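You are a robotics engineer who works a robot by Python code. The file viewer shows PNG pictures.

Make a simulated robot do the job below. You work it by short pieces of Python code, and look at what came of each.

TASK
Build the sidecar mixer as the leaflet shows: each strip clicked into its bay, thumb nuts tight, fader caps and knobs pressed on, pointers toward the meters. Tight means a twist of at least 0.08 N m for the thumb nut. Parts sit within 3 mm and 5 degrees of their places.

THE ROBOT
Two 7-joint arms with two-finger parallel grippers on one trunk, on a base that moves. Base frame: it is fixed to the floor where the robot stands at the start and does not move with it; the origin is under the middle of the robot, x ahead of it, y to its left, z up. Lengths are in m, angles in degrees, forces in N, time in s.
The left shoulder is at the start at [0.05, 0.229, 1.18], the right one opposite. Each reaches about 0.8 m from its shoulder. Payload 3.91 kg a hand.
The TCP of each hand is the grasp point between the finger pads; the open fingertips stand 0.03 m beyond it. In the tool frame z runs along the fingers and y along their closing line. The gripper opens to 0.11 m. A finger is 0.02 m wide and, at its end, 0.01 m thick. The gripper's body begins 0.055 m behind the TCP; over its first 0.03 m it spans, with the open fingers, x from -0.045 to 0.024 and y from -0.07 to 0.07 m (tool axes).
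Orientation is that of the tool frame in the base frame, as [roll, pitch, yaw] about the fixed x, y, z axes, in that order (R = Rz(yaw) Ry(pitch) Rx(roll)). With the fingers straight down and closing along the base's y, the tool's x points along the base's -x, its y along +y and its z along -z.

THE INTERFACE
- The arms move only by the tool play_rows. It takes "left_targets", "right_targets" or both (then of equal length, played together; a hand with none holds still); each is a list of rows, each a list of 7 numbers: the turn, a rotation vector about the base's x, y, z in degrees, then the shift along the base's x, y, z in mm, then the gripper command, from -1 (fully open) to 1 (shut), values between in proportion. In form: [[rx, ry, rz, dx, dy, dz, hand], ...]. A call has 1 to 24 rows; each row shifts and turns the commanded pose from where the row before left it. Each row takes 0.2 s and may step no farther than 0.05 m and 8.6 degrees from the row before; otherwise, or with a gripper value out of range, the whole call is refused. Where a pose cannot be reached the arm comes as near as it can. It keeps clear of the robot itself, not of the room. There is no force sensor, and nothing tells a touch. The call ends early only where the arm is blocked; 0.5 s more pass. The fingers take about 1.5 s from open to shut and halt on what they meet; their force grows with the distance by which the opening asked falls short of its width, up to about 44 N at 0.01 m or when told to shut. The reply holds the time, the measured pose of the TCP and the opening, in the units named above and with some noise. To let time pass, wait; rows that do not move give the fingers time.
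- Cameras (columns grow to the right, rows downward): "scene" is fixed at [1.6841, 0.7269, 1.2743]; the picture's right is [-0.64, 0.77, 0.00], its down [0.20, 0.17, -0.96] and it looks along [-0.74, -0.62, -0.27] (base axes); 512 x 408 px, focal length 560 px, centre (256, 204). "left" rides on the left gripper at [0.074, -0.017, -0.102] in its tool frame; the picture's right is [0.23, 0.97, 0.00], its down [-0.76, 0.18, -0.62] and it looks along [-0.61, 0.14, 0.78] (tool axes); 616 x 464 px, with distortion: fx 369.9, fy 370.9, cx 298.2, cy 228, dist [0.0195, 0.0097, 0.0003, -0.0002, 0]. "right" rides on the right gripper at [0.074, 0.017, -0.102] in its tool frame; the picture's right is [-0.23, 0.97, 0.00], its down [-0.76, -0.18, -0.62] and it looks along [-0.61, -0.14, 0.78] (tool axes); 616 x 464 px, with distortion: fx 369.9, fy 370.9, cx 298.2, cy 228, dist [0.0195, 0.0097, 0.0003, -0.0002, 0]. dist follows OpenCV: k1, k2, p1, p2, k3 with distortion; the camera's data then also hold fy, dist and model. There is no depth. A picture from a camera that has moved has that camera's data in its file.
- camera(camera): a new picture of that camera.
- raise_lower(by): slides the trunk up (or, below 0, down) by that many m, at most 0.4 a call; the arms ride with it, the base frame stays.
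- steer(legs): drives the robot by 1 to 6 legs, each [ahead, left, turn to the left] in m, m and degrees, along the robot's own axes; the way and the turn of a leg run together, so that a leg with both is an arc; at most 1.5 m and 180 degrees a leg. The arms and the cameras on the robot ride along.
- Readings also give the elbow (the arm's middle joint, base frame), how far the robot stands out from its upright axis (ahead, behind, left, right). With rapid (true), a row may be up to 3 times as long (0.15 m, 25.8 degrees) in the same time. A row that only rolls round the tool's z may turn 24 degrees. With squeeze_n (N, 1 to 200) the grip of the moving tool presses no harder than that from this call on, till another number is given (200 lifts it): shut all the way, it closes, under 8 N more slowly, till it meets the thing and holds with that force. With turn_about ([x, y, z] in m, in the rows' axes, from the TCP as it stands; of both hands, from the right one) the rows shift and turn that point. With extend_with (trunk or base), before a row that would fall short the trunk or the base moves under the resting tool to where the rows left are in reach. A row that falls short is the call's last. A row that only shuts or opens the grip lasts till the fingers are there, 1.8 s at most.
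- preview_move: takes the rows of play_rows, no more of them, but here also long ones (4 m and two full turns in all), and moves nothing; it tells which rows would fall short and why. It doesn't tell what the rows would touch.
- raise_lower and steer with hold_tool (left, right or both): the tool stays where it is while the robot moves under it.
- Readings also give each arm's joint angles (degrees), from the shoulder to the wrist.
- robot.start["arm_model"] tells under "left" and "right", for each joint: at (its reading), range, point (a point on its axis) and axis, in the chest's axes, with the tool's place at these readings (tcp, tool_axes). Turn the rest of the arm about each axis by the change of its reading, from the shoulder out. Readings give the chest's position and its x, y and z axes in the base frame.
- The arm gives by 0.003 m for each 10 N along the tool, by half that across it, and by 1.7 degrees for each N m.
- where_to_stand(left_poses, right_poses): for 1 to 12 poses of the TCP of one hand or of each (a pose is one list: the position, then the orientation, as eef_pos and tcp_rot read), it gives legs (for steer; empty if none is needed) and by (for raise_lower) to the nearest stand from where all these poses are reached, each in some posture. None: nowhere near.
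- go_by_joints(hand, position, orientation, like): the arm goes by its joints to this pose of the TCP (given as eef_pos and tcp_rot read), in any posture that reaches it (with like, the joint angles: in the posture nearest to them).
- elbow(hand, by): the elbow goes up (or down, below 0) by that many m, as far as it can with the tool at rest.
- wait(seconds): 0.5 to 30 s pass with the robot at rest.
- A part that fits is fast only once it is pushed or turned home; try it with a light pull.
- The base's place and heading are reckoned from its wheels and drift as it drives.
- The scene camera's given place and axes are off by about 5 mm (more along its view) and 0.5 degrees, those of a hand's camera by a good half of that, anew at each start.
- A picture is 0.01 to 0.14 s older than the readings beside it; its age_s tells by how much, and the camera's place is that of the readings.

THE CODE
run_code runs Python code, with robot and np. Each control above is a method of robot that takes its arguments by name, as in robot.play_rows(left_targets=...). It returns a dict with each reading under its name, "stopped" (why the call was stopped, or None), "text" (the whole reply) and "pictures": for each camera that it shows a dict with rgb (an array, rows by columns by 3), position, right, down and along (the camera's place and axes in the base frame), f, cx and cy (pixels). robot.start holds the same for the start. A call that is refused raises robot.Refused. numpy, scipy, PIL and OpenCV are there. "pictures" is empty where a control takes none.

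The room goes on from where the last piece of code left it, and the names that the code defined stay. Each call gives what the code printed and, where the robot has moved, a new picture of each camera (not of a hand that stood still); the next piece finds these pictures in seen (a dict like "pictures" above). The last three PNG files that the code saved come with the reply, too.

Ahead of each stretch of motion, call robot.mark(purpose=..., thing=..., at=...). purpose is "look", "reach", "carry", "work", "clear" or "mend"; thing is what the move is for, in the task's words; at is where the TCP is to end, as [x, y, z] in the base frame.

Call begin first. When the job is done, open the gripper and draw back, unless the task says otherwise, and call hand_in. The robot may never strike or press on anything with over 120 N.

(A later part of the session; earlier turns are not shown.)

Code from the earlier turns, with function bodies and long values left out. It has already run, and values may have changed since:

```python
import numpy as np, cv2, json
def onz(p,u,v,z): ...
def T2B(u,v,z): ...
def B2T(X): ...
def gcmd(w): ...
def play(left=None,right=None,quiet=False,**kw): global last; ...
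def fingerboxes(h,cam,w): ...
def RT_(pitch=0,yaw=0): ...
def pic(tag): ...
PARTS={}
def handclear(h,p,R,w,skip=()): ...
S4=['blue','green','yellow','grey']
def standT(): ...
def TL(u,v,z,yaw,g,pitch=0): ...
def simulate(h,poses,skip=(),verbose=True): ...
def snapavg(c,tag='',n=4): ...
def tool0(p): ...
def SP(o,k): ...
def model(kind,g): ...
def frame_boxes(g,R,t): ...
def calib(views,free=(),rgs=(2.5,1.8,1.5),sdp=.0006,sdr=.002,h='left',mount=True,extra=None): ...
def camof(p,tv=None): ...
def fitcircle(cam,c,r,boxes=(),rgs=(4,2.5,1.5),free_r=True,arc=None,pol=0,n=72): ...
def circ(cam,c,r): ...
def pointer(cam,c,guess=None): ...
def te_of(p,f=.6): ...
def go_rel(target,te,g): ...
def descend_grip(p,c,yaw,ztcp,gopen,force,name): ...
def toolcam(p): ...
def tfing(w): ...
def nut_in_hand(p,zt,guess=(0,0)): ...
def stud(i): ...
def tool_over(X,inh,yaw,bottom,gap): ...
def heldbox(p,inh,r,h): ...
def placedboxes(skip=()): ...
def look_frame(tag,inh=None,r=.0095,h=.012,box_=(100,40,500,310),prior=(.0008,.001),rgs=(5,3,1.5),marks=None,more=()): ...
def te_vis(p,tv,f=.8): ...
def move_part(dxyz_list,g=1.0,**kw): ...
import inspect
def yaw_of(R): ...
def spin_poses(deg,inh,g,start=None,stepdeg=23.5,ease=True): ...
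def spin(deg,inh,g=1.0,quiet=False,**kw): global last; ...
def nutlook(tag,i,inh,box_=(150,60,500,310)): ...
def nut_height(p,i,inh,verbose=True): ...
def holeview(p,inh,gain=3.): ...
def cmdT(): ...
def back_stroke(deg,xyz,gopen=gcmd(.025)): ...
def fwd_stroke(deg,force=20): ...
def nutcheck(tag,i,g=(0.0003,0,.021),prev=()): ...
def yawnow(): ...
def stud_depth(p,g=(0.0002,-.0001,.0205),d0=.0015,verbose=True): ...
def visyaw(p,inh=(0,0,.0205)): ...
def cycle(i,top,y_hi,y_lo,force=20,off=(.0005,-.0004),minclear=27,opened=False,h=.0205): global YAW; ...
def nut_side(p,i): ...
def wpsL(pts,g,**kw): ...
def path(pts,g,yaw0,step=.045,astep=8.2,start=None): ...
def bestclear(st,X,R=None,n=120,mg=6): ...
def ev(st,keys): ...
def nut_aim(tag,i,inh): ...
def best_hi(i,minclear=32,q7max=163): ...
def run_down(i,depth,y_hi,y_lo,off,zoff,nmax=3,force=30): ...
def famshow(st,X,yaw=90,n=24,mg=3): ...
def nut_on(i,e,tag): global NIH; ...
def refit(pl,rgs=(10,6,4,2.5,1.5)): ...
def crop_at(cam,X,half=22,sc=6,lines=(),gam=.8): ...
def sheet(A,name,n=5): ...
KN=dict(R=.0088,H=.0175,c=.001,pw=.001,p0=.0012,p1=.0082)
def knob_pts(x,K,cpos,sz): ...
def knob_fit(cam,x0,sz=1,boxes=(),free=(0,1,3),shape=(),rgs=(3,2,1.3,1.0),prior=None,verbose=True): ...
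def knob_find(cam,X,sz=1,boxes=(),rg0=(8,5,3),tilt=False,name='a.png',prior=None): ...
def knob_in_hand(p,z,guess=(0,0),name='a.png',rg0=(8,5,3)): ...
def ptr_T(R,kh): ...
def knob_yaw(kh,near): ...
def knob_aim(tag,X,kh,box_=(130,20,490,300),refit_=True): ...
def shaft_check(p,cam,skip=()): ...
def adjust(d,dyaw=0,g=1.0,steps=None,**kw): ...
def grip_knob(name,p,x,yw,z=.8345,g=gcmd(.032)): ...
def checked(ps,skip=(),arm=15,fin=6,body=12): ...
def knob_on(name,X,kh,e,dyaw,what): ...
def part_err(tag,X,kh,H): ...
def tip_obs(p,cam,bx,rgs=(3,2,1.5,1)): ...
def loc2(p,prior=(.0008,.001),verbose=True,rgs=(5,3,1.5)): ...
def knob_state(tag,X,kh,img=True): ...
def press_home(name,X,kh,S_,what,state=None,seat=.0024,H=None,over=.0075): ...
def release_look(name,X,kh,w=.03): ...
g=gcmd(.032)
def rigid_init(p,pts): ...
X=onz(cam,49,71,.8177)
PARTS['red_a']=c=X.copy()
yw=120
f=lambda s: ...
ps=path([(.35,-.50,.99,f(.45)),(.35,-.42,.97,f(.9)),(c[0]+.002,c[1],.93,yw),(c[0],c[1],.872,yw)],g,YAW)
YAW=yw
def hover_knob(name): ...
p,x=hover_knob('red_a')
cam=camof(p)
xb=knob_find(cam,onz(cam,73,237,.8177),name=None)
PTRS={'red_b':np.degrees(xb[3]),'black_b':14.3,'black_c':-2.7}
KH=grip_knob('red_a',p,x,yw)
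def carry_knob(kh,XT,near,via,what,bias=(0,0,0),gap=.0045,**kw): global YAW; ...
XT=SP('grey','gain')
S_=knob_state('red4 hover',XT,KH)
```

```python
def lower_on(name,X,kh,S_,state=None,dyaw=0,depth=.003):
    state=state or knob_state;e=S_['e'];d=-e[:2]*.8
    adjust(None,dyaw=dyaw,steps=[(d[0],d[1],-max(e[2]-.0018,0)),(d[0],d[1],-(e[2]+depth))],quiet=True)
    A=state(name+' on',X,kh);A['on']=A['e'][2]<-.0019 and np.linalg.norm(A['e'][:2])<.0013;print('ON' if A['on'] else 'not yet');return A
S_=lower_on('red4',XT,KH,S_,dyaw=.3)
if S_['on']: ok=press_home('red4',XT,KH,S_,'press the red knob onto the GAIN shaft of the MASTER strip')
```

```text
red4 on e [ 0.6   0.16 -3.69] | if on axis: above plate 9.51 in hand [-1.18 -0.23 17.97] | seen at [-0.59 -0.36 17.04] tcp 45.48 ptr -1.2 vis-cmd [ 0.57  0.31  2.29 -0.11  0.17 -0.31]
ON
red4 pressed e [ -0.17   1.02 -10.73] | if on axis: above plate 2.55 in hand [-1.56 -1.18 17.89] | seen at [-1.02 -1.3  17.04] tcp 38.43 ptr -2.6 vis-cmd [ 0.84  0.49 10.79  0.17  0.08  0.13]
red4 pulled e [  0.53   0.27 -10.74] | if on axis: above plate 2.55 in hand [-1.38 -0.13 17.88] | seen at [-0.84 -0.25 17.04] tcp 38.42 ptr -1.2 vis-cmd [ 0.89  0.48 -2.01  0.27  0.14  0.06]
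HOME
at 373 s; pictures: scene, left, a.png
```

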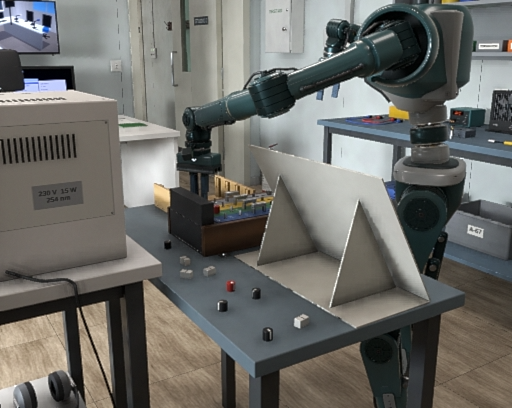

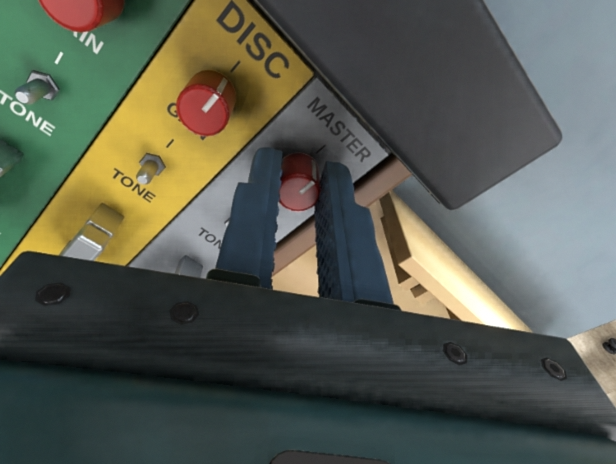

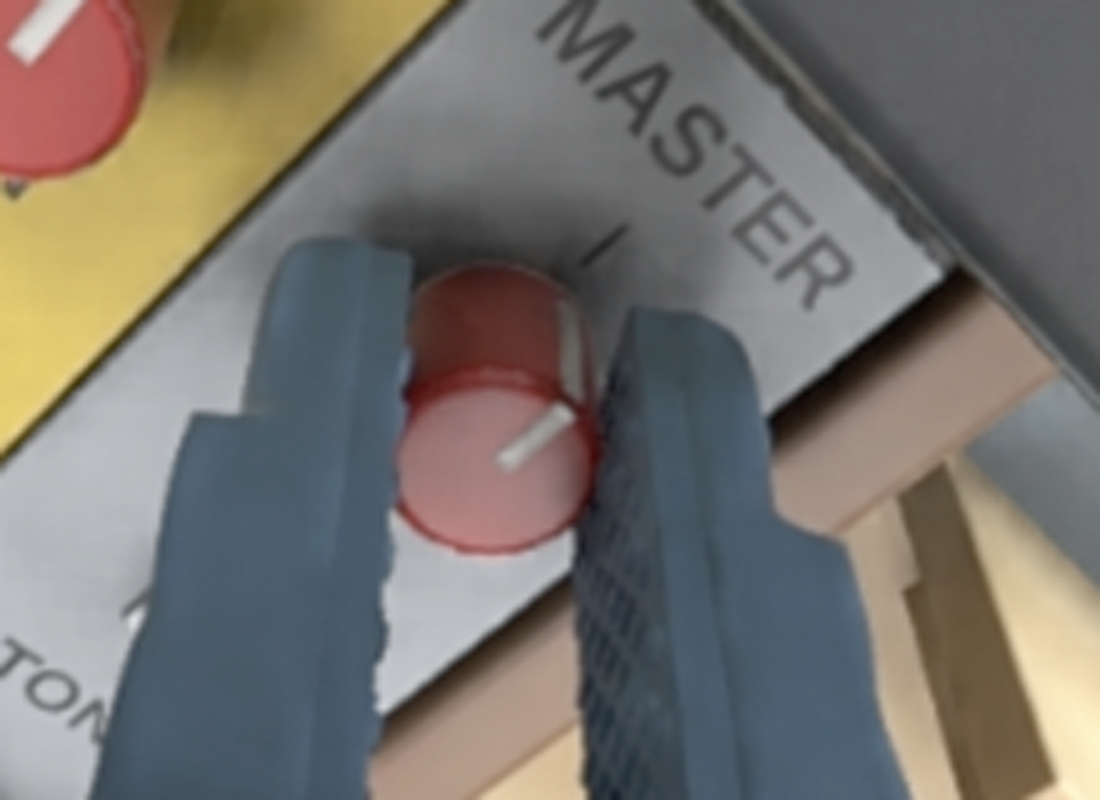

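```python
src=inspect.getsource(press_home).replace("(A['vc'][2]-min(free,0))/1000+.002","(A['vc'][2]-min(free,1.2))/1000+.0021");exec(src)
src=inspect.getsource(grip_knob).replace("zz=tv[0][2]-.8177","zz=tv[0][2]-.8168");exec(src)
def goto_part(name,yw,via,thing,z=.872,g=gcmd(.032),off=(0,0),zup=.95,**kw):
    global YAW
    y0=YAW;t=cmdT()[0];c=PARTS[name]
    pts=[(t[0],t[1],zup,y0)]+[(*v[:3],y0+(yw-y0)*v[3]) for v in via]+[(c[0]+off[0],c[1]+off[1],z+.03,yw),(c[0]+off[0],c[1]+off[1],z,yw)]
    ps=path(pts,g,y0);print(len(ps),'rows');checked(ps,**kw)
    o=simulate('left',ps+[TL(c[0]+off[0],c[1]+off[1],.85,yw,g),TL(c[0]+off[0],c[1]+off[1],.8345,yw,g)],skip=(name,),verbose=False);print('at grip',o[-1])
    robot.mark(purpose='reach',thing=thing,at=list(T2B(c[0],c[1],.835)));play(left=ps);YAW=yw
robot.mark(purpose='clear',thing='red knob on the MASTER strip',at=list(T2B(*XT[:2],.95)))
release_look('red4',XT,KH);YAW=yaw_of(cmdT()[1])%360
goto_part('red_b',150,[(.275,-.625,.99,.05),(.37,-.52,.99,.4),(.39,-.32,.955,.95)],'fourth red knob',skip=('red4','red_b'))
p,x=hover_knob('red_b')
```

```text
knob [ 266.45 -633.76  894.7 ] ang -0.4 tilt [0. 0.] {} n [21 29 14 24  3] med px 0.22
   pointer centroid/slope -2.1 -2.4
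knob [ 266.56 -633.71  894.7 ] ang -1.2 tilt [-0.2  0.8] {} n [21 29 14 24  3] med px 0.18
red4 off axis [ 0.13 -0.25] pointer off -1.3
13 rows
sim: arm 63 fingers (14, 'bridge') body (56, 'uv') joint margin 31 ok True end [50, 89, -93, 81, -83, 48, 15] [ 0.217 -0.122  1.262]
at grip (14, True, 50, (31, 'black_b'), (72, 'black_b'), 52, [47, 84, -95, 75, -80, 43, 13], array([ 0.224, -0.139,  1.242]))
left t 378.1 pos [ 0.8927 -0.0146  0.8761] T [ 0.3907 -0.2676  0.8754] err mm [ 1.3 -1.8  3.4] deg [ 0.   -0.    0.05] open 0.032 q [48.1, 88.6, -89.9, 80.6, -83.0, 48.7, 15.2] elbowT [ 0.217 -0.122  1.26 ] stop None
knob [ 388.7  -265.07  817.7 ] ang 103.1 tilt [0. 0.] {} n [25 25 14 24  3] med px 0.14
   pointer centroid/slope 103.2 102.9
moved [-0.2  1.2]
sim: arm 49 fingers (30, 'black_b') body (72, 'black_b') joint margin 55 ok True end [45, 84, -92, 75, -80, 43, 13] [ 0.223 -0.138  1.241]
at 378 s; pictures: scene, left, b.png, a.png
```

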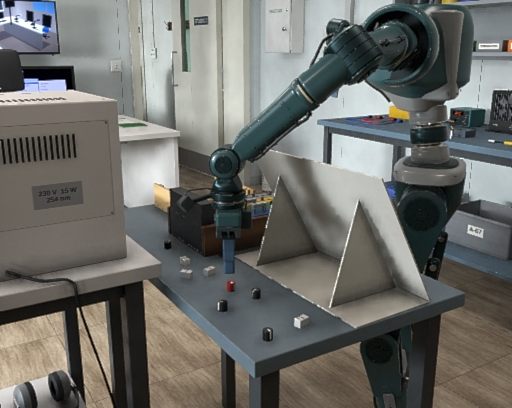

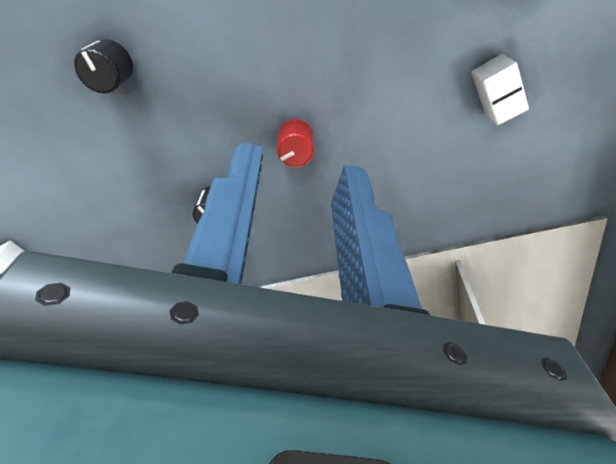

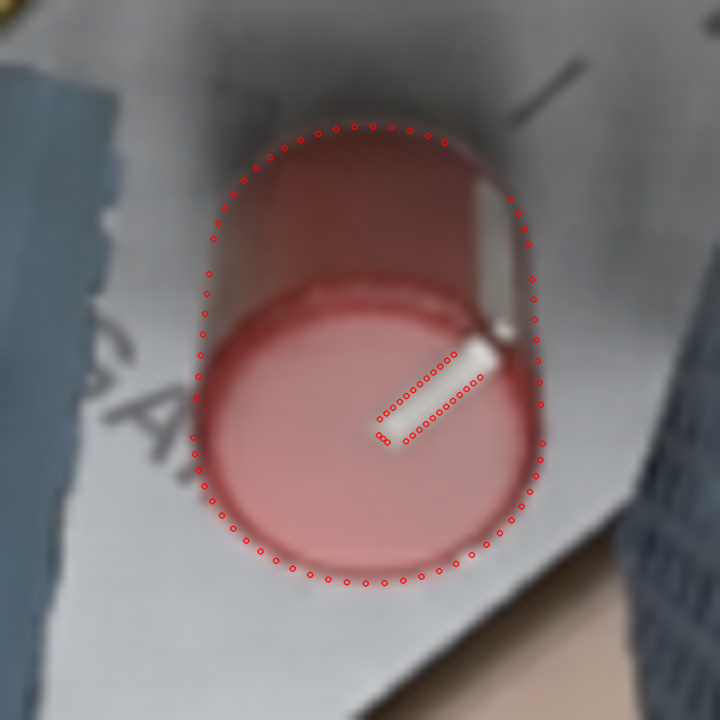

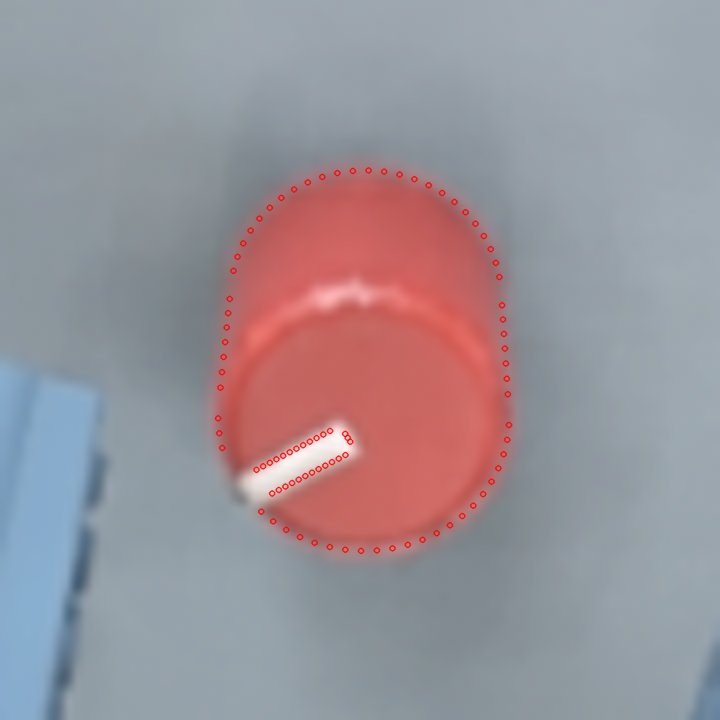

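```python
KH=grip_knob('red_b',p,x,150,z=.835)
XT=SP('blue','gain')
carry_knob(KH,XT,45,[(.39,-.30,.94,.1),(.375,-.45,.99,.6),(.31,-.505,.995,.9),(.272,-.498,.975,1)],'red knob onto the GAIN shaft of the MIC strip')
S_=knob_state('red1 hover',XT,KH)
```

```text
sim: arm 48 fingers (28, 'black_b') body (70, 'black_b') joint margin 54 ok True end [45, 84, -93, 75, -80, 43, 13] [ 0.223 -0.138  1.241]
left t 380.0 pos [ 0.8913 -0.011   0.8359] T [ 0.3882 -0.2646  0.8352] err mm [ 0.6 -0.7  2.8] deg [ 0.   -0.    0.05] open 0.0168 q [44.4, 83.8, -91.8, 75.3, -80.6, 43.4, 13.3] elbowT [ 0.221 -0.136  1.241] stop None
knob [ 0.59  0.01 18.44] ang -135.5 tilt [0. 0.] {} n [20 18  5 24  3] med px 0.14
   pointer centroid/slope -134.4 -133.0
knob [ 0.46  0.11 18.44] ang -133.6 tilt [0.6 0.7] {} n [20 18  5 24  3] med px 0.12
pointer in T 104.3 on table 103.1
yaw 44.6310699002534 17
sim: arm 38 fingers (20, 'bridge') body (11, 'leaflet') joint margin 34 ok True end [59, 69, -81, 101, -105, 72, -46] [ 0.246 -0.211  1.216]
Traceback (most recent call last):
  File "code170", line 3, in <module>
    carry_knob(KH,XT,45,[(.39,-.30,.94,.1),(.375,-.45,.99,.6),(.31,-.505,.995,.9),(.272,-.498,.975,1)],'red knob onto the GAIN shaft of the MIC strip')
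    ~~~~~~~~~~^^^^^^^^^^^^^^^^^^^^^^^^^^^^^^^^^^^^^^^^^^^^^^^^^^^^^^^^^^^^^^^^^^^^^^^^^^^^^^^^^^^^^^^^^^^^^^^^^^^^^^^^^^^^^^^^^^^^^^^^^^^^^^^^^^^^^^^^^
  File "code167", line 7, in carry_knob
    ps=path(pts,1.0,y0);print('yaw',Y2,len(ps));checked(ps,**kw)
                                                ~~~~~~~^^^^^^^^^
  File "code154", line 9, in checked
    assert min(x[2] for x in o)>arm and min(x[3][0] for x in o)>fin and min(x[4][0] for x in o)>body and all(x[1] for x in o) and max(abs(x[6][6]) for x in o)<168
           ^^^^^^^^^^^^^^^^^^^^^^^^^^^^^^^^^^^^^^^^^^^^^^^^^^^^^^^^^^^^^^^^^^^^^^^^^^^^^^^^^^^^^^^^^^^^^^^^^^^^^^^^^^^^^^^^^^^^^^^^^^^^^^^^^^^^^^^^^^^^^^^^^^^^^^^
AssertionError
at 380 s; pictures: scene, left, c.png
```

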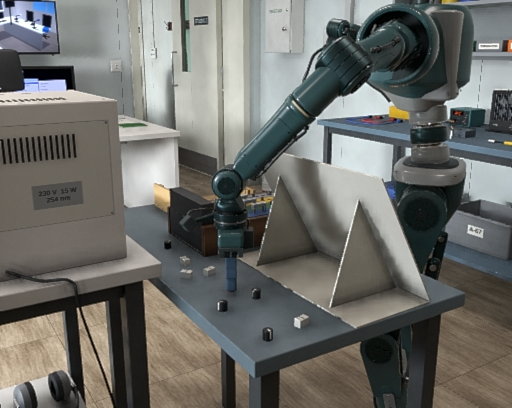

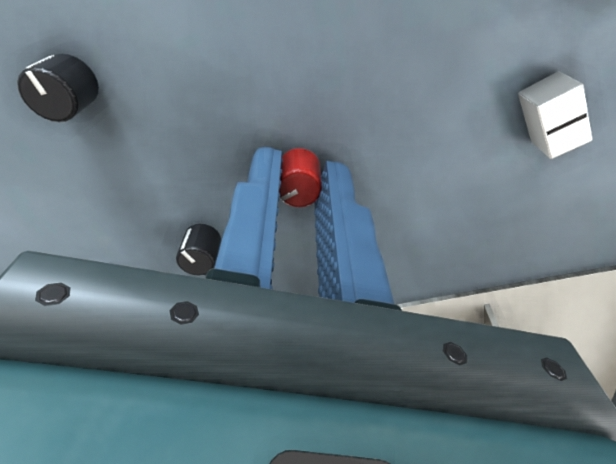

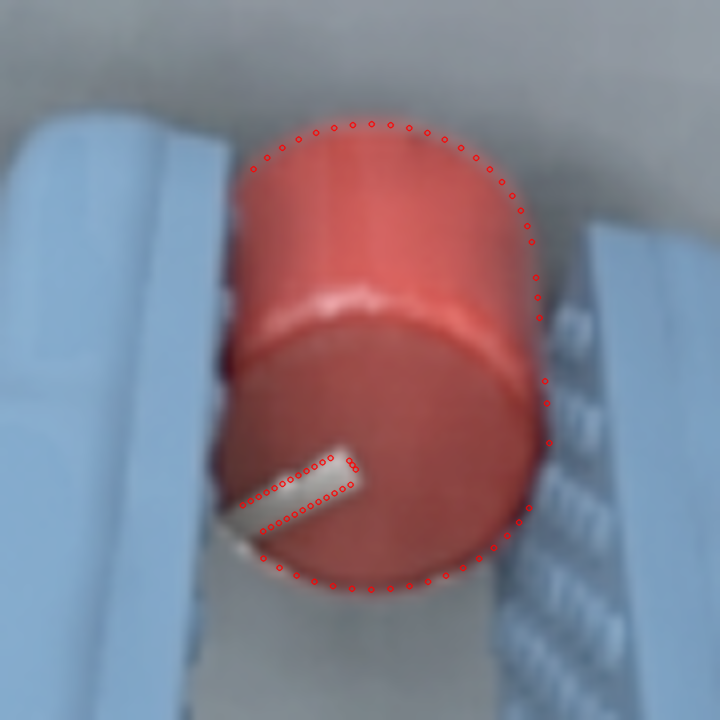

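```python
Y2=knob_yaw(KH,45);t,R=tool_over(XT,KH[:3],Y2,KH[2]+KN['H'],.0045);c=cmdT()[0];y0=YAW
via=[(.39,-.30,.94,.1),(.38,-.46,.99,.6),(.31,-.53,.995,.9),(.272,-.52,.975,1),(.27,-.505,.955,1)]
pts=[(c[0],c[1],.875,y0)]+[(*v[:3],y0+(Y2-y0)*v[3]) for v in via]+[(t[0],t[1],t[2]+.012,Y2),(t[0],t[1],t[2],Y2)]
ps=path(pts,1.0,y0,step=.04);o=simulate('left',ps+[TL(t[0],t[1],.911,Y2,1.)])
for x_,q in zip(o[-8:],ps[-7:]+[ps[-1]]): print(B2T(q[0]).round(3),x_[2:5])
```

```text
sim: arm 24 fingers (18, 'red2') body (16, 'leaflet') joint margin 33 ok True end [57, 68, -82, 99, -106, 70, -46] [ 0.246 -0.216  1.21 ]
[ 0.361 -0.479  0.991] (115, (36, 'bridge'), (67, 'leaflet'))
[ 0.343 -0.497  0.993] (111, (37, 'bridge'), (60, 'leaflet'))
[ 0.325 -0.515  0.994] (106, (39, 'bridge'), (57, 'leaflet'))
[ 0.305 -0.529  0.992] (100, (37, 'bridge'), (56, 'leaflet'))
[ 0.276 -0.521  0.977] (82, (29, 'bridge'), (37, 'leaflet'))
[ 0.27  -0.5    0.948] (54, (23, 'bridge'), (16, 'leaflet'))
[ 0.27  -0.495  0.929] (38, (20, 'bridge'), (18, 'leaflet'))
[ 0.27  -0.495  0.929] (24, (18, 'red2'), (25, 'leaflet'))
at 380 s; pictures: none, as the robot has not moved
```

```python
robot.mark(purpose='carry',thing='red knob onto the GAIN shaft of the MIC strip',at=list(T2B(*t)));play(left=ps);YAW=Y2
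S_=knob_state('red1 hover',XT,KH)
o=simulate('left',[TL(t[0],t[1],.911,Y2,1.)])
```

```text
left t 383.9 pos [ 0.7039 -0.1892  0.9307] T [ 0.2696 -0.4944  0.93  ] err mm [0.3 0.4 0.8] deg [ 0.13 -0.05 -0.19] open 0.0168 q [63.2, 69.4, -86.1, 101.3, -103.8, 71.4, -46.0] elbowT [ 0.249 -0.213  1.224] stop None
red1 hover e [0.54 0.07 4.34] | if on axis: above plate 19.05 in hand [ 0.83 -0.08 17.85] | seen at [ 0.47  0.   18.44] tcp 54.90 ptr -2.0 vis-cmd [ 0.65 -0.07 -0.16  0.09  0.33  0.06]
sim: arm 24 fingers (18, 'red2') body (25, 'leaflet') joint margin 44 ok True end [62, 68, -87, 100, -105, 69, -46] [ 0.248 -0.217  1.214]
at 384 s; pictures: scene, left, a.png
```

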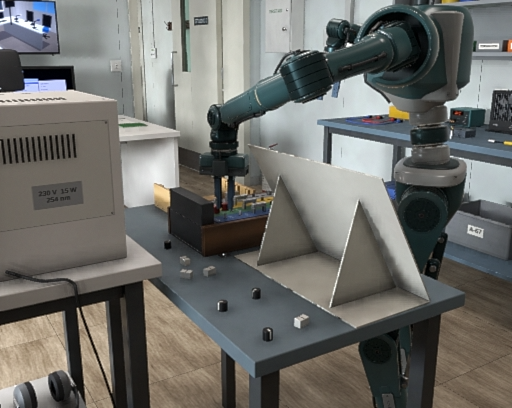

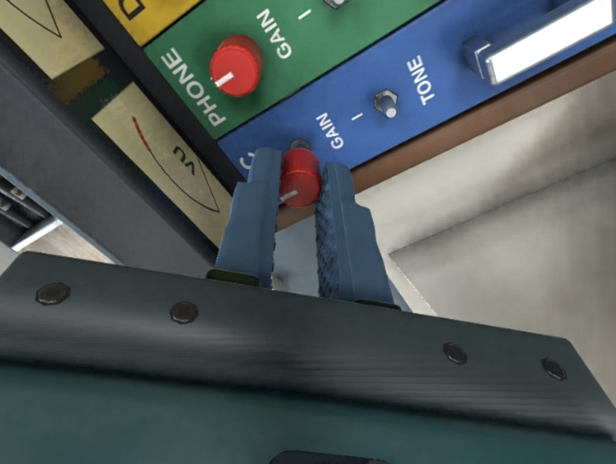

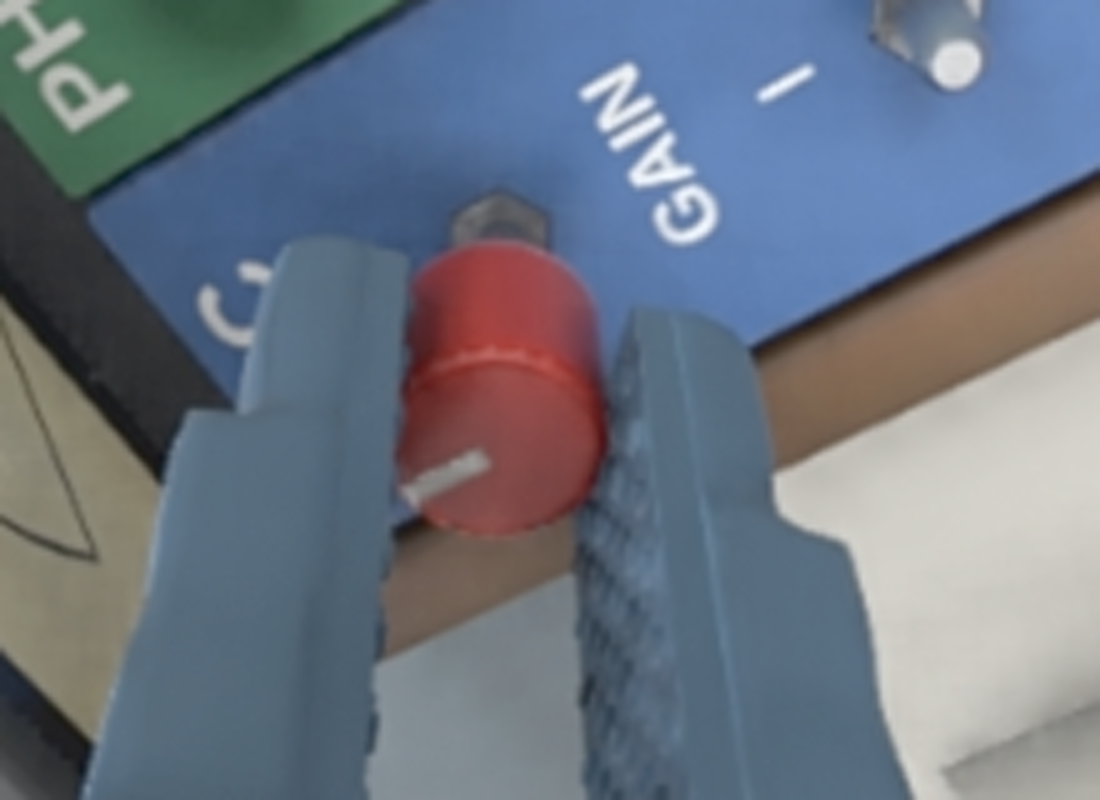

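```python
S_=lower_on('red1',XT,KH,S_,dyaw=1.3)
if S_['on']: ok=press_home('red1',XT,KH,S_,'press the red knob onto the GAIN shaft of the MIC strip')
```

```text
red1 on e [ 0.38  0.5  -2.72] | if on axis: above plate 12.40 in hand [ 1.07 -0.13 17.44] | seen at [ 0.45  0.02 18.44] tcp 47.84 ptr 0.0 vis-cmd [0.86 0.39 0.11 0.12 0.23 0.1 ]
ON
red1 pressed e [  0.28   0.49 -13.23] | if on axis: above plate 1.63 in hand [ 0.96 -0.02 17.7 ] | seen at [ 0.51  0.09 18.44] tcp 37.34 ptr -0.5 vis-cmd [0.87 0.41 6.12 0.36 0.04 0.17]
red1 pulled e [  0.27   0.72 -12.85] | if on axis: above plate 2.32 in hand [ 1.16 -0.08 17.39] | seen at [ 0.52  0.07 18.44] tcp 37.72 ptr 0.1 vis-cmd [ 0.89  0.65 -1.61  0.38  0.08  0.16]
HOME
at 386 s; pictures: scene, left, a.png
```

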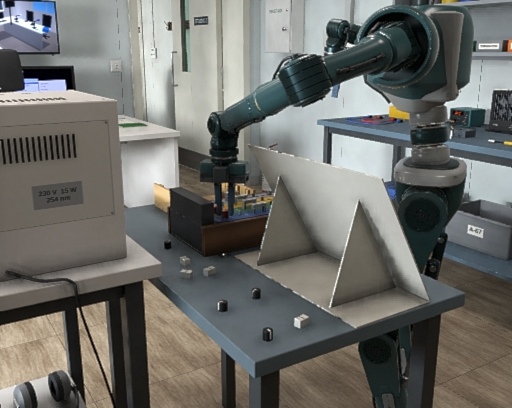

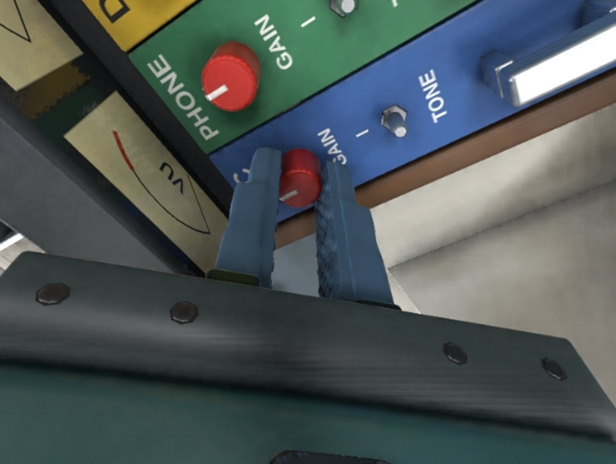

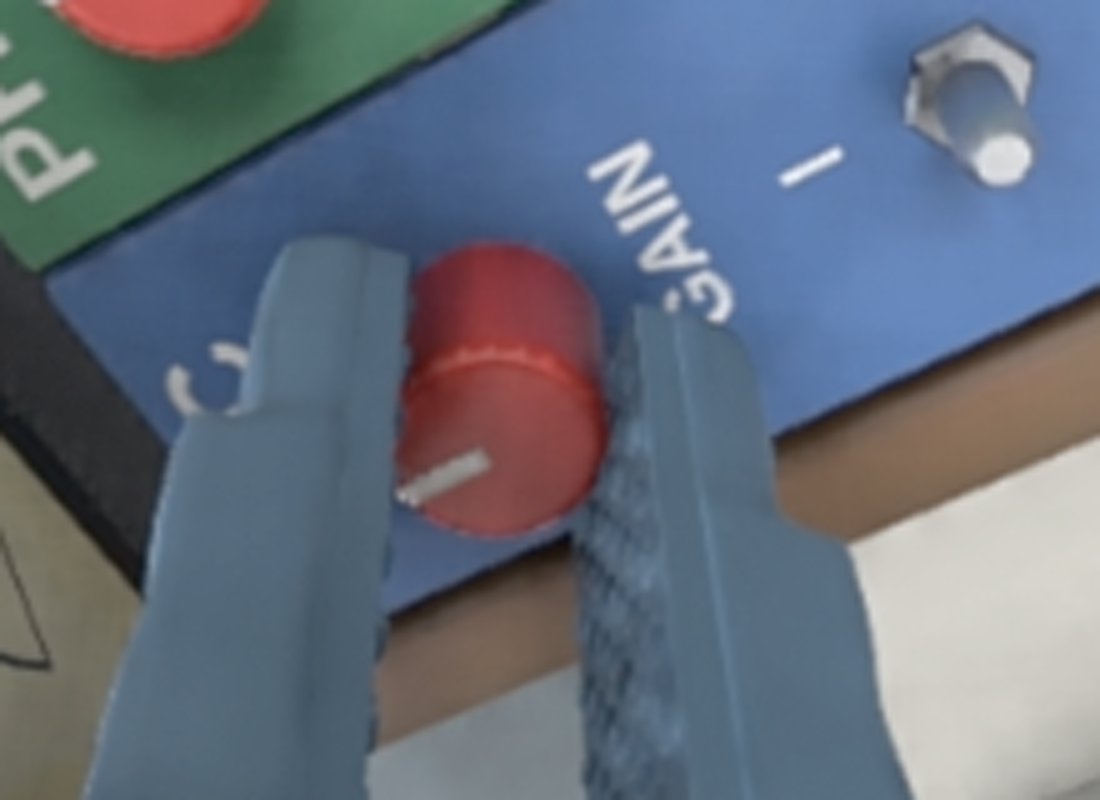

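```python
robot.mark(purpose='clear',thing='red knob on the MIC strip',at=list(T2B(*XT[:2],.95)))
release_look('red1',XT,KH,w=.028);YAW=yaw_of(cmdT()[1])
for s in S4[:2]+S4[3:]:
    for k,zs in(('tone',(.911,.93,.95)),('lev',(.905,.925,.95))):
        X=SP(s,k);print(s,k,[(yw,min(handclear('left',np.r_[X[:2],z],RT_(0,yw),.027)[0][0] for z in zs),min(handclear('left',np.r_[X[:2],z],RT_(0,yw),.027)[1][0] for z in zs)) for yw in range(-45,240,15)])
cm=camof(pic('nut_c high'));xd=knob_find(cm,onz(cm,260,258.5,.8177),boxes=fingerboxes('left',cm,.03),rg0=(4,3),name='a.png')
```

```text
knob [ 269.05 -495.12  894.7 ] ang -0.3 tilt [0. 0.] {} n [25 22 14 24  3] med px 0.11
   pointer centroid/slope 0.1 0.2
knob [ 269.11 -495.16  894.7 ] ang 0.3 tilt [0.2 0.3] {} n [25 22 14 24  3] med px 0.10
red1 off axis [-0.03  0.17] pointer off 1.3
blue tone [(-45, 9, 11), (-30, 15, 5), (-15, 19, 5), (0, 23, 9), (15, 20, 5), (30, 15, 5), (45, 8, 9), (60, 3, 12), (75, 3, 14), (90, 3, 20), (105, 3, 15), (120, 3, 12), (135, 9, 11), (150, 15, 5), (165, 19, 5), (180, 23, 9), (195, 20, 5), (210, 15, 5), (225, 8, 3)]
blue lev [(-45, 20, 43), (-30, 28, 39), (-15, 31, 40), (0, 36, 46), (15, 32, 45), (30, 27, 51), (45, 19, 53), (60, 14, 49), (75, 13, 45), (90, 14, 45), (105, 12, 39), (120, 14, 41), (135, 20, 43), (150, 28, 39), (165, 31, 40), (180, 36, 30), (195, 32, 19), (210, 27, 23), (225, 19, 37)]
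green tone [(-45, 9, 50), (-30, 16, 51), (-15, 19, 51), (0, 23, 56), (15, 18, 51), (30, 15, 51), (45, 8, 49), (60, 3, 47), (75, 3, 47), (90, 3, 49), (105, 3, 47), (120, 3, 47), (135, 9, 50), (150, 16, 51), (165, 19, 51), (180, 23, 56), (195, 18, 51), (210, 15, 47), (225, 8, 25)]
green lev [(-45, 20, 62), (-30, 28, 62), (-15, 31, 62), (0, 36, 62), (15, 30, 62), (30, 27, 62), (45, 19, 62), (60, 14, 62), (75, 13, 62), (90, 14, 62), (105, 12, 62), (120, 14, 62), (135, 20, 62), (150, 28, 62), (165, 31, 63), (180, 36, 66), (195, 30, 56), (210, 27, 47), (225, 19, 49)]
grey tone [(-45, 9, 50), (-30, 16, 51), (-15, 20, 53), (0, 23, 57), (15, 18, 52), (30, 15, 51), (45, 8, 49), (60, 3, 47), (75, 3, 47), (90, 3, 49), (105, 3, 47), (120, 3, 47), (135, 9, 50), (150, 16, 55), (165, 20, 63), (180, 23, 68), (195, 18, 65), (210, 15, 55), (225, 8, 49)]
grey lev [(-45, 20, 62), (-30, 28, 62), (-15, 32, 62), (0, 36, 62), (15, 30, 62), (30, 27, 62), (45, 19, 62), (60, 14, 62), (75, 13, 62), (90, 14, 62), (105, 12, 62), (120, 14, 62), (135, 20, 62), (150, 28, 62), (165, 32, 63), (180, 36, 67), (195, 30, 65), (210, 27, 64), (225, 19, 62)]
knob [435.87 -59.51 817.7 ] ang 89.7 tilt [0. 0.] {} n [15 13  7 24  3] med px 0.14
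   pointer centroid/slope 87.1 90.1
at 387 s; pictures: scene, left, b.png, a.png
```

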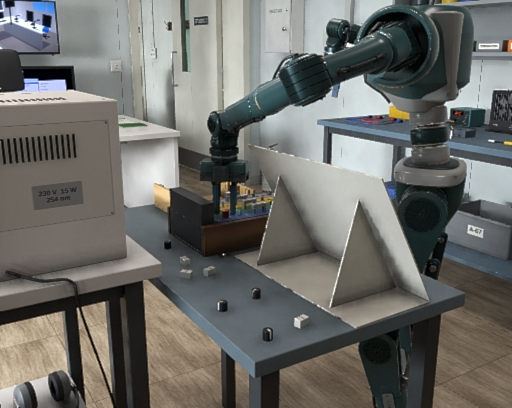

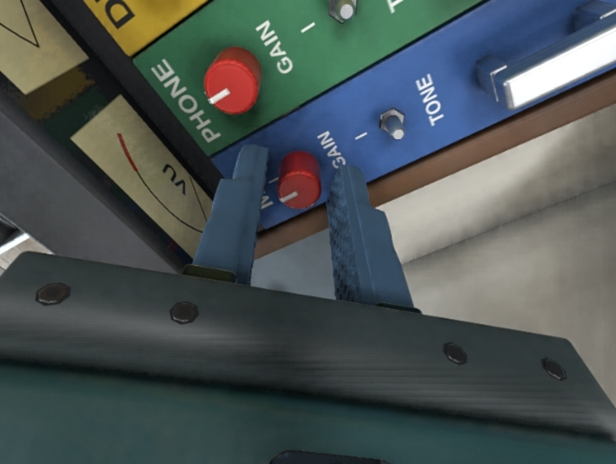

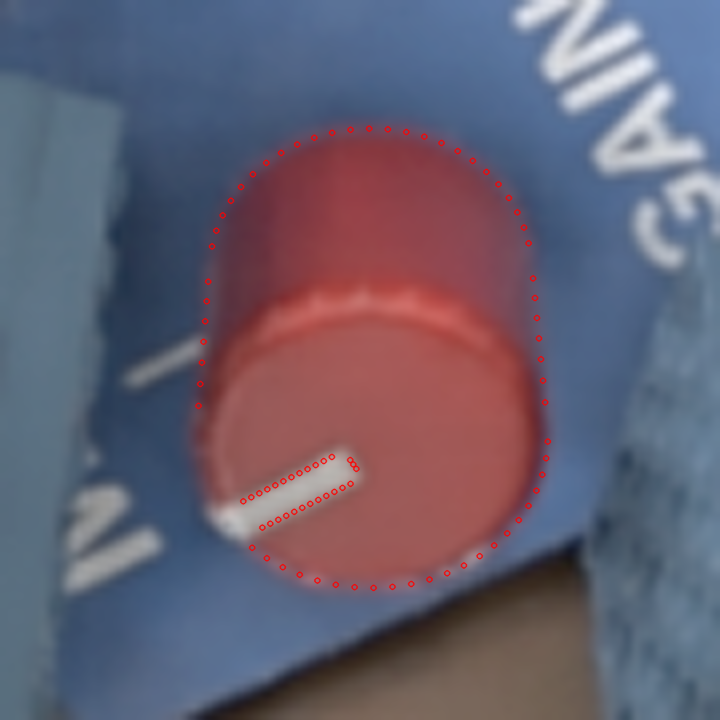

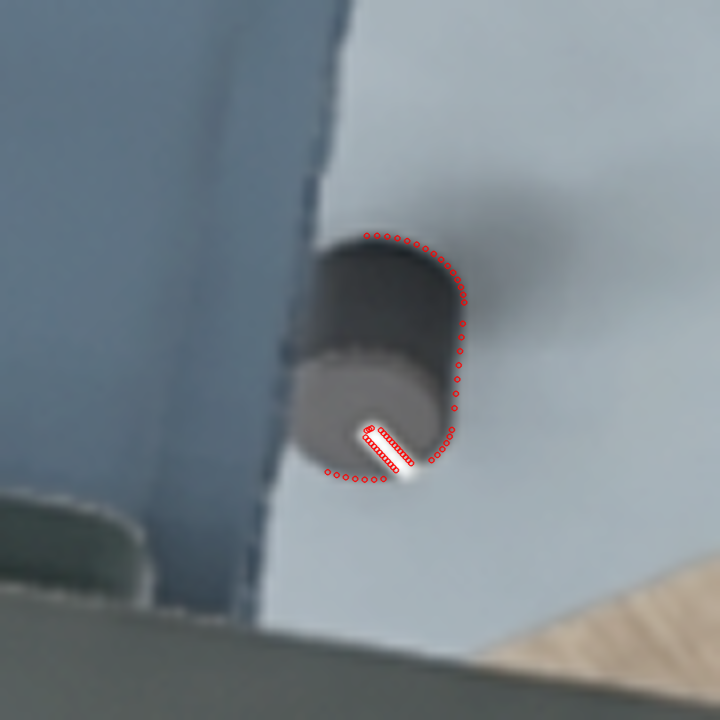

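```python
PARTS['black_d']=xd[:3];PTRS['black_d']=89
def grip_knob(name,p,x,yw,z=.835,g=gcmd(.032),off=(0,0)):
    PARTS[name]=x[:3];a_tab=np.degrees(x[3])
    descend_grip(p,x[:3]+[off[0],off[1],0],yw,z,g,40,name)
    q=snapavg('left',name+' gripped',n=6);tv=tool0(q);zz=tv[0][2]-.8171
    kh=knob_in_hand(q,zz,guess=(tv[1].T@(x[:3]-tv[0]))[:2]*[1,0],name='c.png');a2=pointer(toolcam(q),kh[:3])[1];kh[3]+=np.radians((a2-np.degrees(kh[3])+180)%360-180)*.5
    print('pointer in T %.1f on table %.1f'%(ptr_T(tv[1],kh),a_tab));del PARTS[name];return kh
goto_part('black_b',105,[(.272,-.52,.972,0),(.31,-.53,.995,.15),(.385,-.46,.99,.5),(.385,-.26,.96,.95)],'first black knob',zup=.94,skip=('red1','black_b'))
p,x=hover_knob('black_b')
```

```text
14 rows
sim: arm 43 fingers (9, 'bridge') body (15, 'leaflet') joint margin 34 ok True end [52, 96, -101, 86, -80, 42, -34] [ 0.197 -0.091  1.283]
at grip (15, True, 39, (38, 'black_c'), (74, 'black_c'), 42, [50, 91, -105, 81, -76, 36, -36], array([ 0.21 , -0.11 ,  1.263]))
left t 389.9 pos [0.8855 0.0503 0.8738] T [ 0.3626 -0.2086  0.8731] err mm [-1.1  0.3  1.1] deg [ 0.01  0.1  -0.25] open 0.032 q [47.5, 96.1, -97.5, 86.3, -79.4, 40.9, -34.5] elbowT [ 0.197 -0.094  1.29 ] stop None
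knob [ 364.58 -207.56  817.7 ] ang 14.7 tilt [0. 0.] {} n [22 28 13 24  3] med px 0.15
   pointer centroid/slope 15.4 12.6
moved [0.8 0.9]
sim: arm 40 fingers (37, 'black_c') body (72, 'leaflet') joint margin 46 ok True end [45, 90, -101, 80, -76, 36, -37] [ 0.211 -0.111  1.264]
at 390 s; pictures: scene, left, a.png
```

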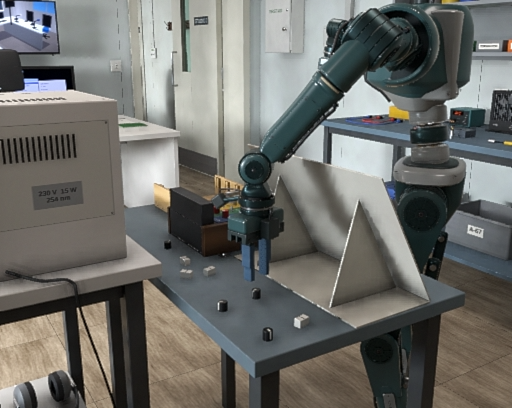

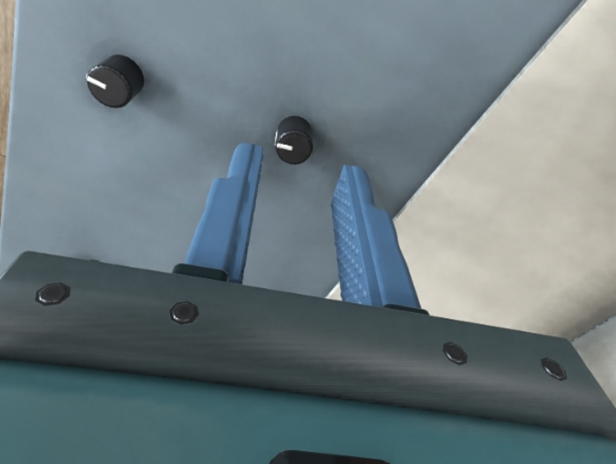

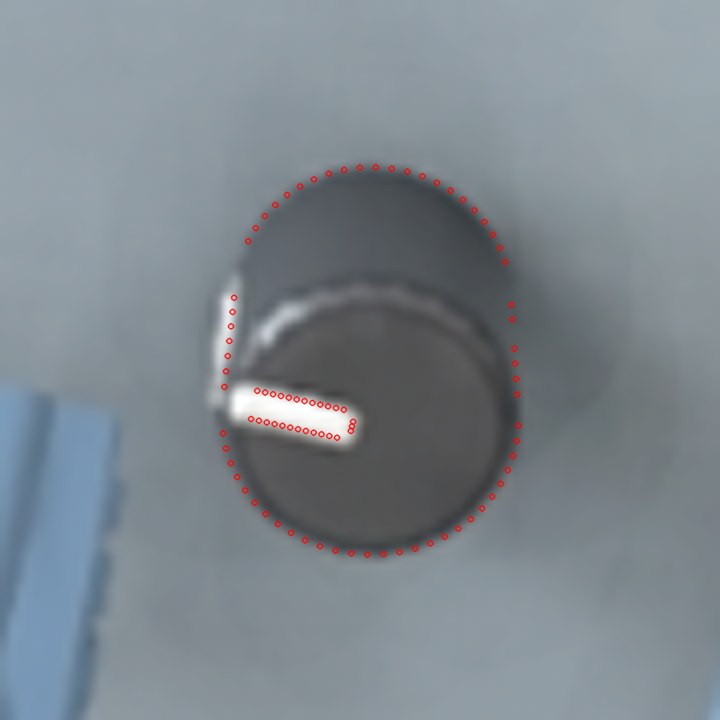

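```python
KH=grip_knob('black_b',p,x,105)
XT=SP('blue','tone')
carry_knob(KH,XT,90,[(.385,-.25,.945,0),(.385,-.46,.99,.4),(.31,-.535,.995,.8),(.24,-.525,.985,1),(.228,-.505,.96,1)],'black knob onto the TONE shaft of the MIC strip',fin=4)
S_=knob_state('bla1 hover',XT,KH)
o=simulate('left',[TL(*XT[:2],.911,YAW,gcmd(.017))],skip=())
```

```text
sim: arm 40 fingers (37, 'black_c') body (73, 'black_c') joint margin 46 ok True end [45, 90, -101, 80, -76, 36, -37] [ 0.212 -0.112  1.264]
left t 392.0 pos [0.8889 0.05   0.8373] T [ 0.3659 -0.2078  0.8366] err mm [ 0.3 -0.4  2.5] deg [ 0.01  0.1  -0.25] open 0.0169 q [44.8, 90.4, -99.9, 80.2, -75.9, 36.3, -36.9] elbowT [ 0.21  -0.11   1.266] stop None
knob [-1.59  0.13 19.54] ang -91.9 tilt [0. 0.] {} n [19 18  2 24  3] med px 0.19
   pointer centroid/slope -92.8 -90.8
knob [-1.88  0.19 19.54] ang -88.3 tilt [0.9 1.5] {} n [19 18  3 24  3] med px 0.11
pointer in T 16.1 on table 14.7
yaw 87.50581388268952 14
sim: arm 37 fingers (22, 'handles') body (21, 'leaflet') joint margin 32 ok True end [57, 69, -81, 109, -108, 73, 5] [ 0.245 -0.21   1.212]
left t 395.2 pos [ 0.6644 -0.1781  0.9319] T [ 0.2287 -0.4969  0.9312] err mm [ 2.  -1.6  0.9] deg [-0.02 -0.32  0.14] open 0.0169 q [61.0, 69.0, -85.3, 108.7, -107.7, 72.4, 5.5] elbowT [ 0.249 -0.211  1.22 ] stop None
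bla1 hover e [ 2.17 -1.21  5.92] | if on axis: above plate 17.59 in hand [-3.22  0.5  22.  ] | seen at [-1.67  0.14 19.54] tcp 57.58 ptr -2.7 vis-cmd [ 1.98 -1.36  1.42  0.1  -0.32  0.19]
sim: arm 22 fingers (6, 'handles') body (19, 'leaflet') joint margin 37 ok True end [59, 68, -87, 107, -109, 70, 6] [ 0.247 -0.216  1.212]
at 395 s; pictures: scene, left, c.png, a.png
```

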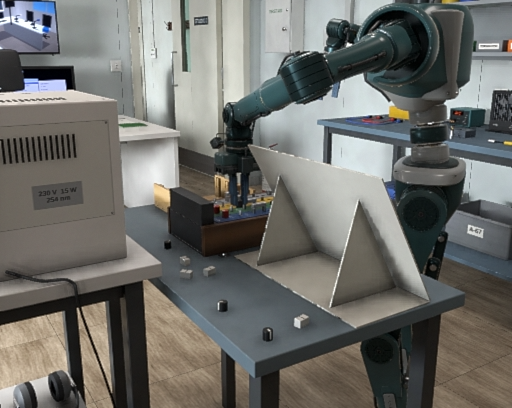

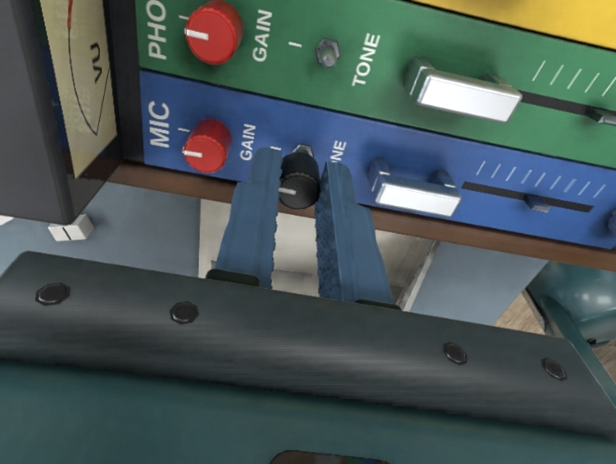

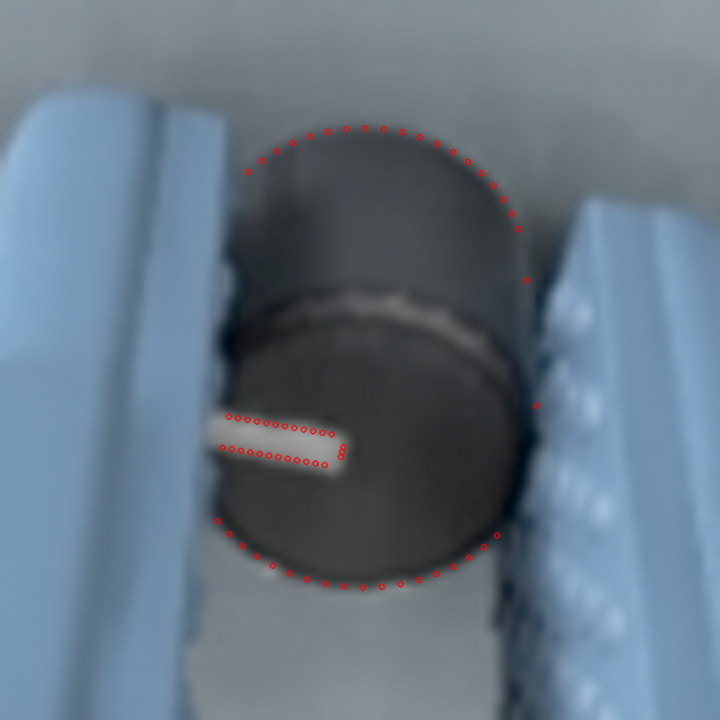

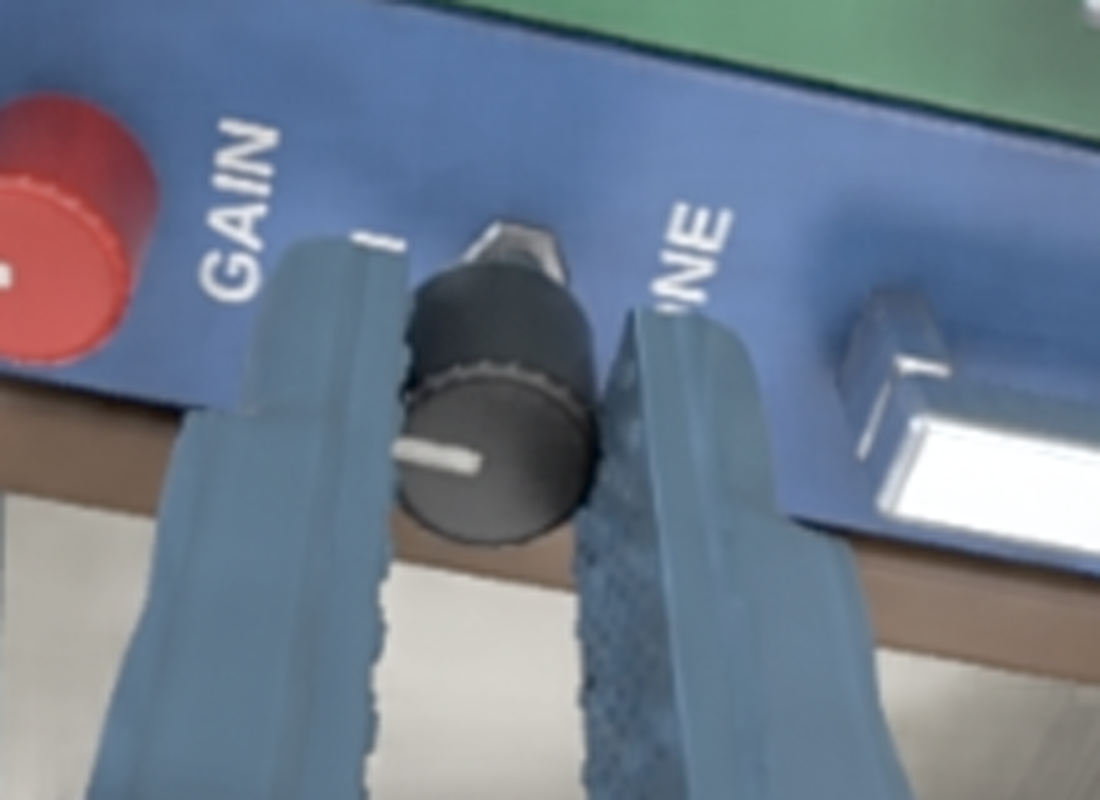

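```python
KH[:3]=[-.00122,.00004,.0188];S_=knob_state('bla1 hover',XT,KH,img=False)
S_=lower_on('bla1',XT,KH,S_,dyaw=1.6)
if S_['on']: ok=press_home('bla1',XT,KH,S_,'press the black knob onto the TONE shaft of the MIC strip')
```

```text
bla1 hover e [ 2.31 -1.64  6.65] | if on axis: above plate 17.63 in hand [-3.23  0.44 21.96] | seen at [-1.25 -0.02 18.8 ] tcp 57.58 ptr -2.7 vis-cmd [ 1.98 -1.36  1.41  0.1  -0.32  0.19]
bla1 on e [-0.39 -1.07 -0.55] | if on axis: above plate 12.13 in hand [-2.19  0.21 20.25] | seen at [-1.28  0.   18.8 ] tcp 50.38 ptr -1.2 vis-cmd [ 1.19 -2.03  3.87 -0.07 -0.31  0.08]
not yet
at 396 s; pictures: scene, left, a.png
```

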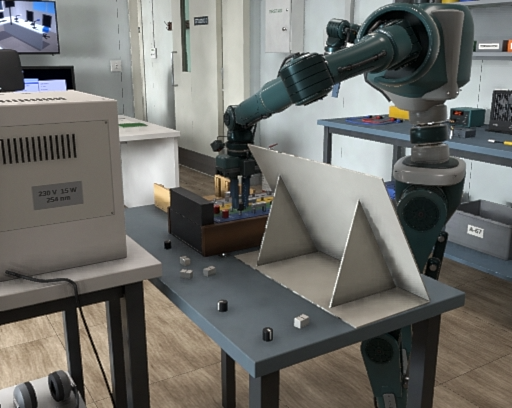

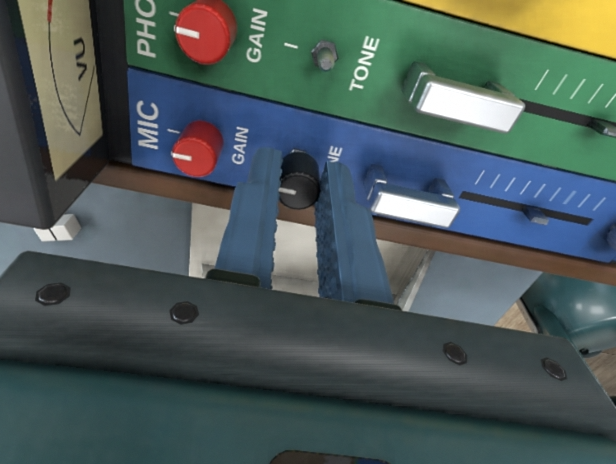

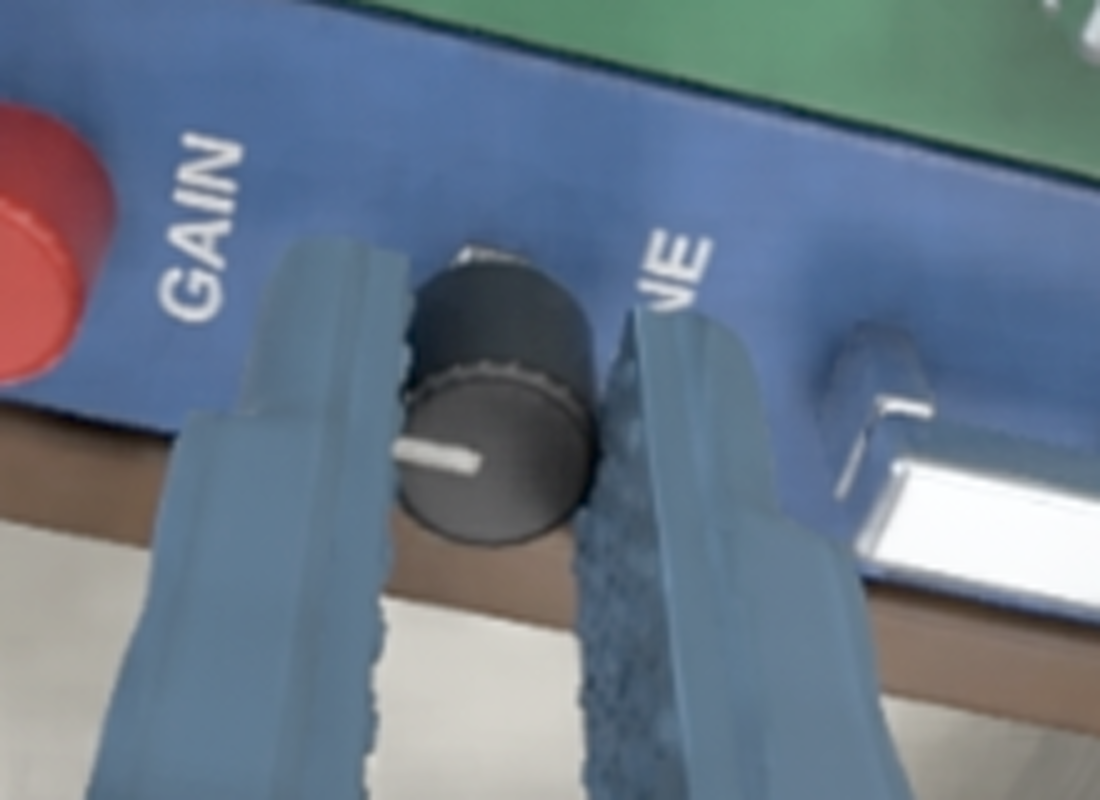

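```python
KH[:3]=[-.00095,-.00005,.0183]
adjust([.0004,.0014,0],dyaw=.5,quiet=True)
S_=knob_state('bla1 on2',XT,KH)
```

```text
bla1 on2 e [-0.3  -1.33 -0.02] | if on axis: above plate 12.25 in hand [-2.15  0.18 20.15] | seen at [-0.98 -0.09 18.3 ] tcp 50.41 ptr -0.9 vis-cmd [ 0.87 -3.34  3.89 -0.15 -0.2  -0.23]
at 396 s; pictures: scene, a.png
```

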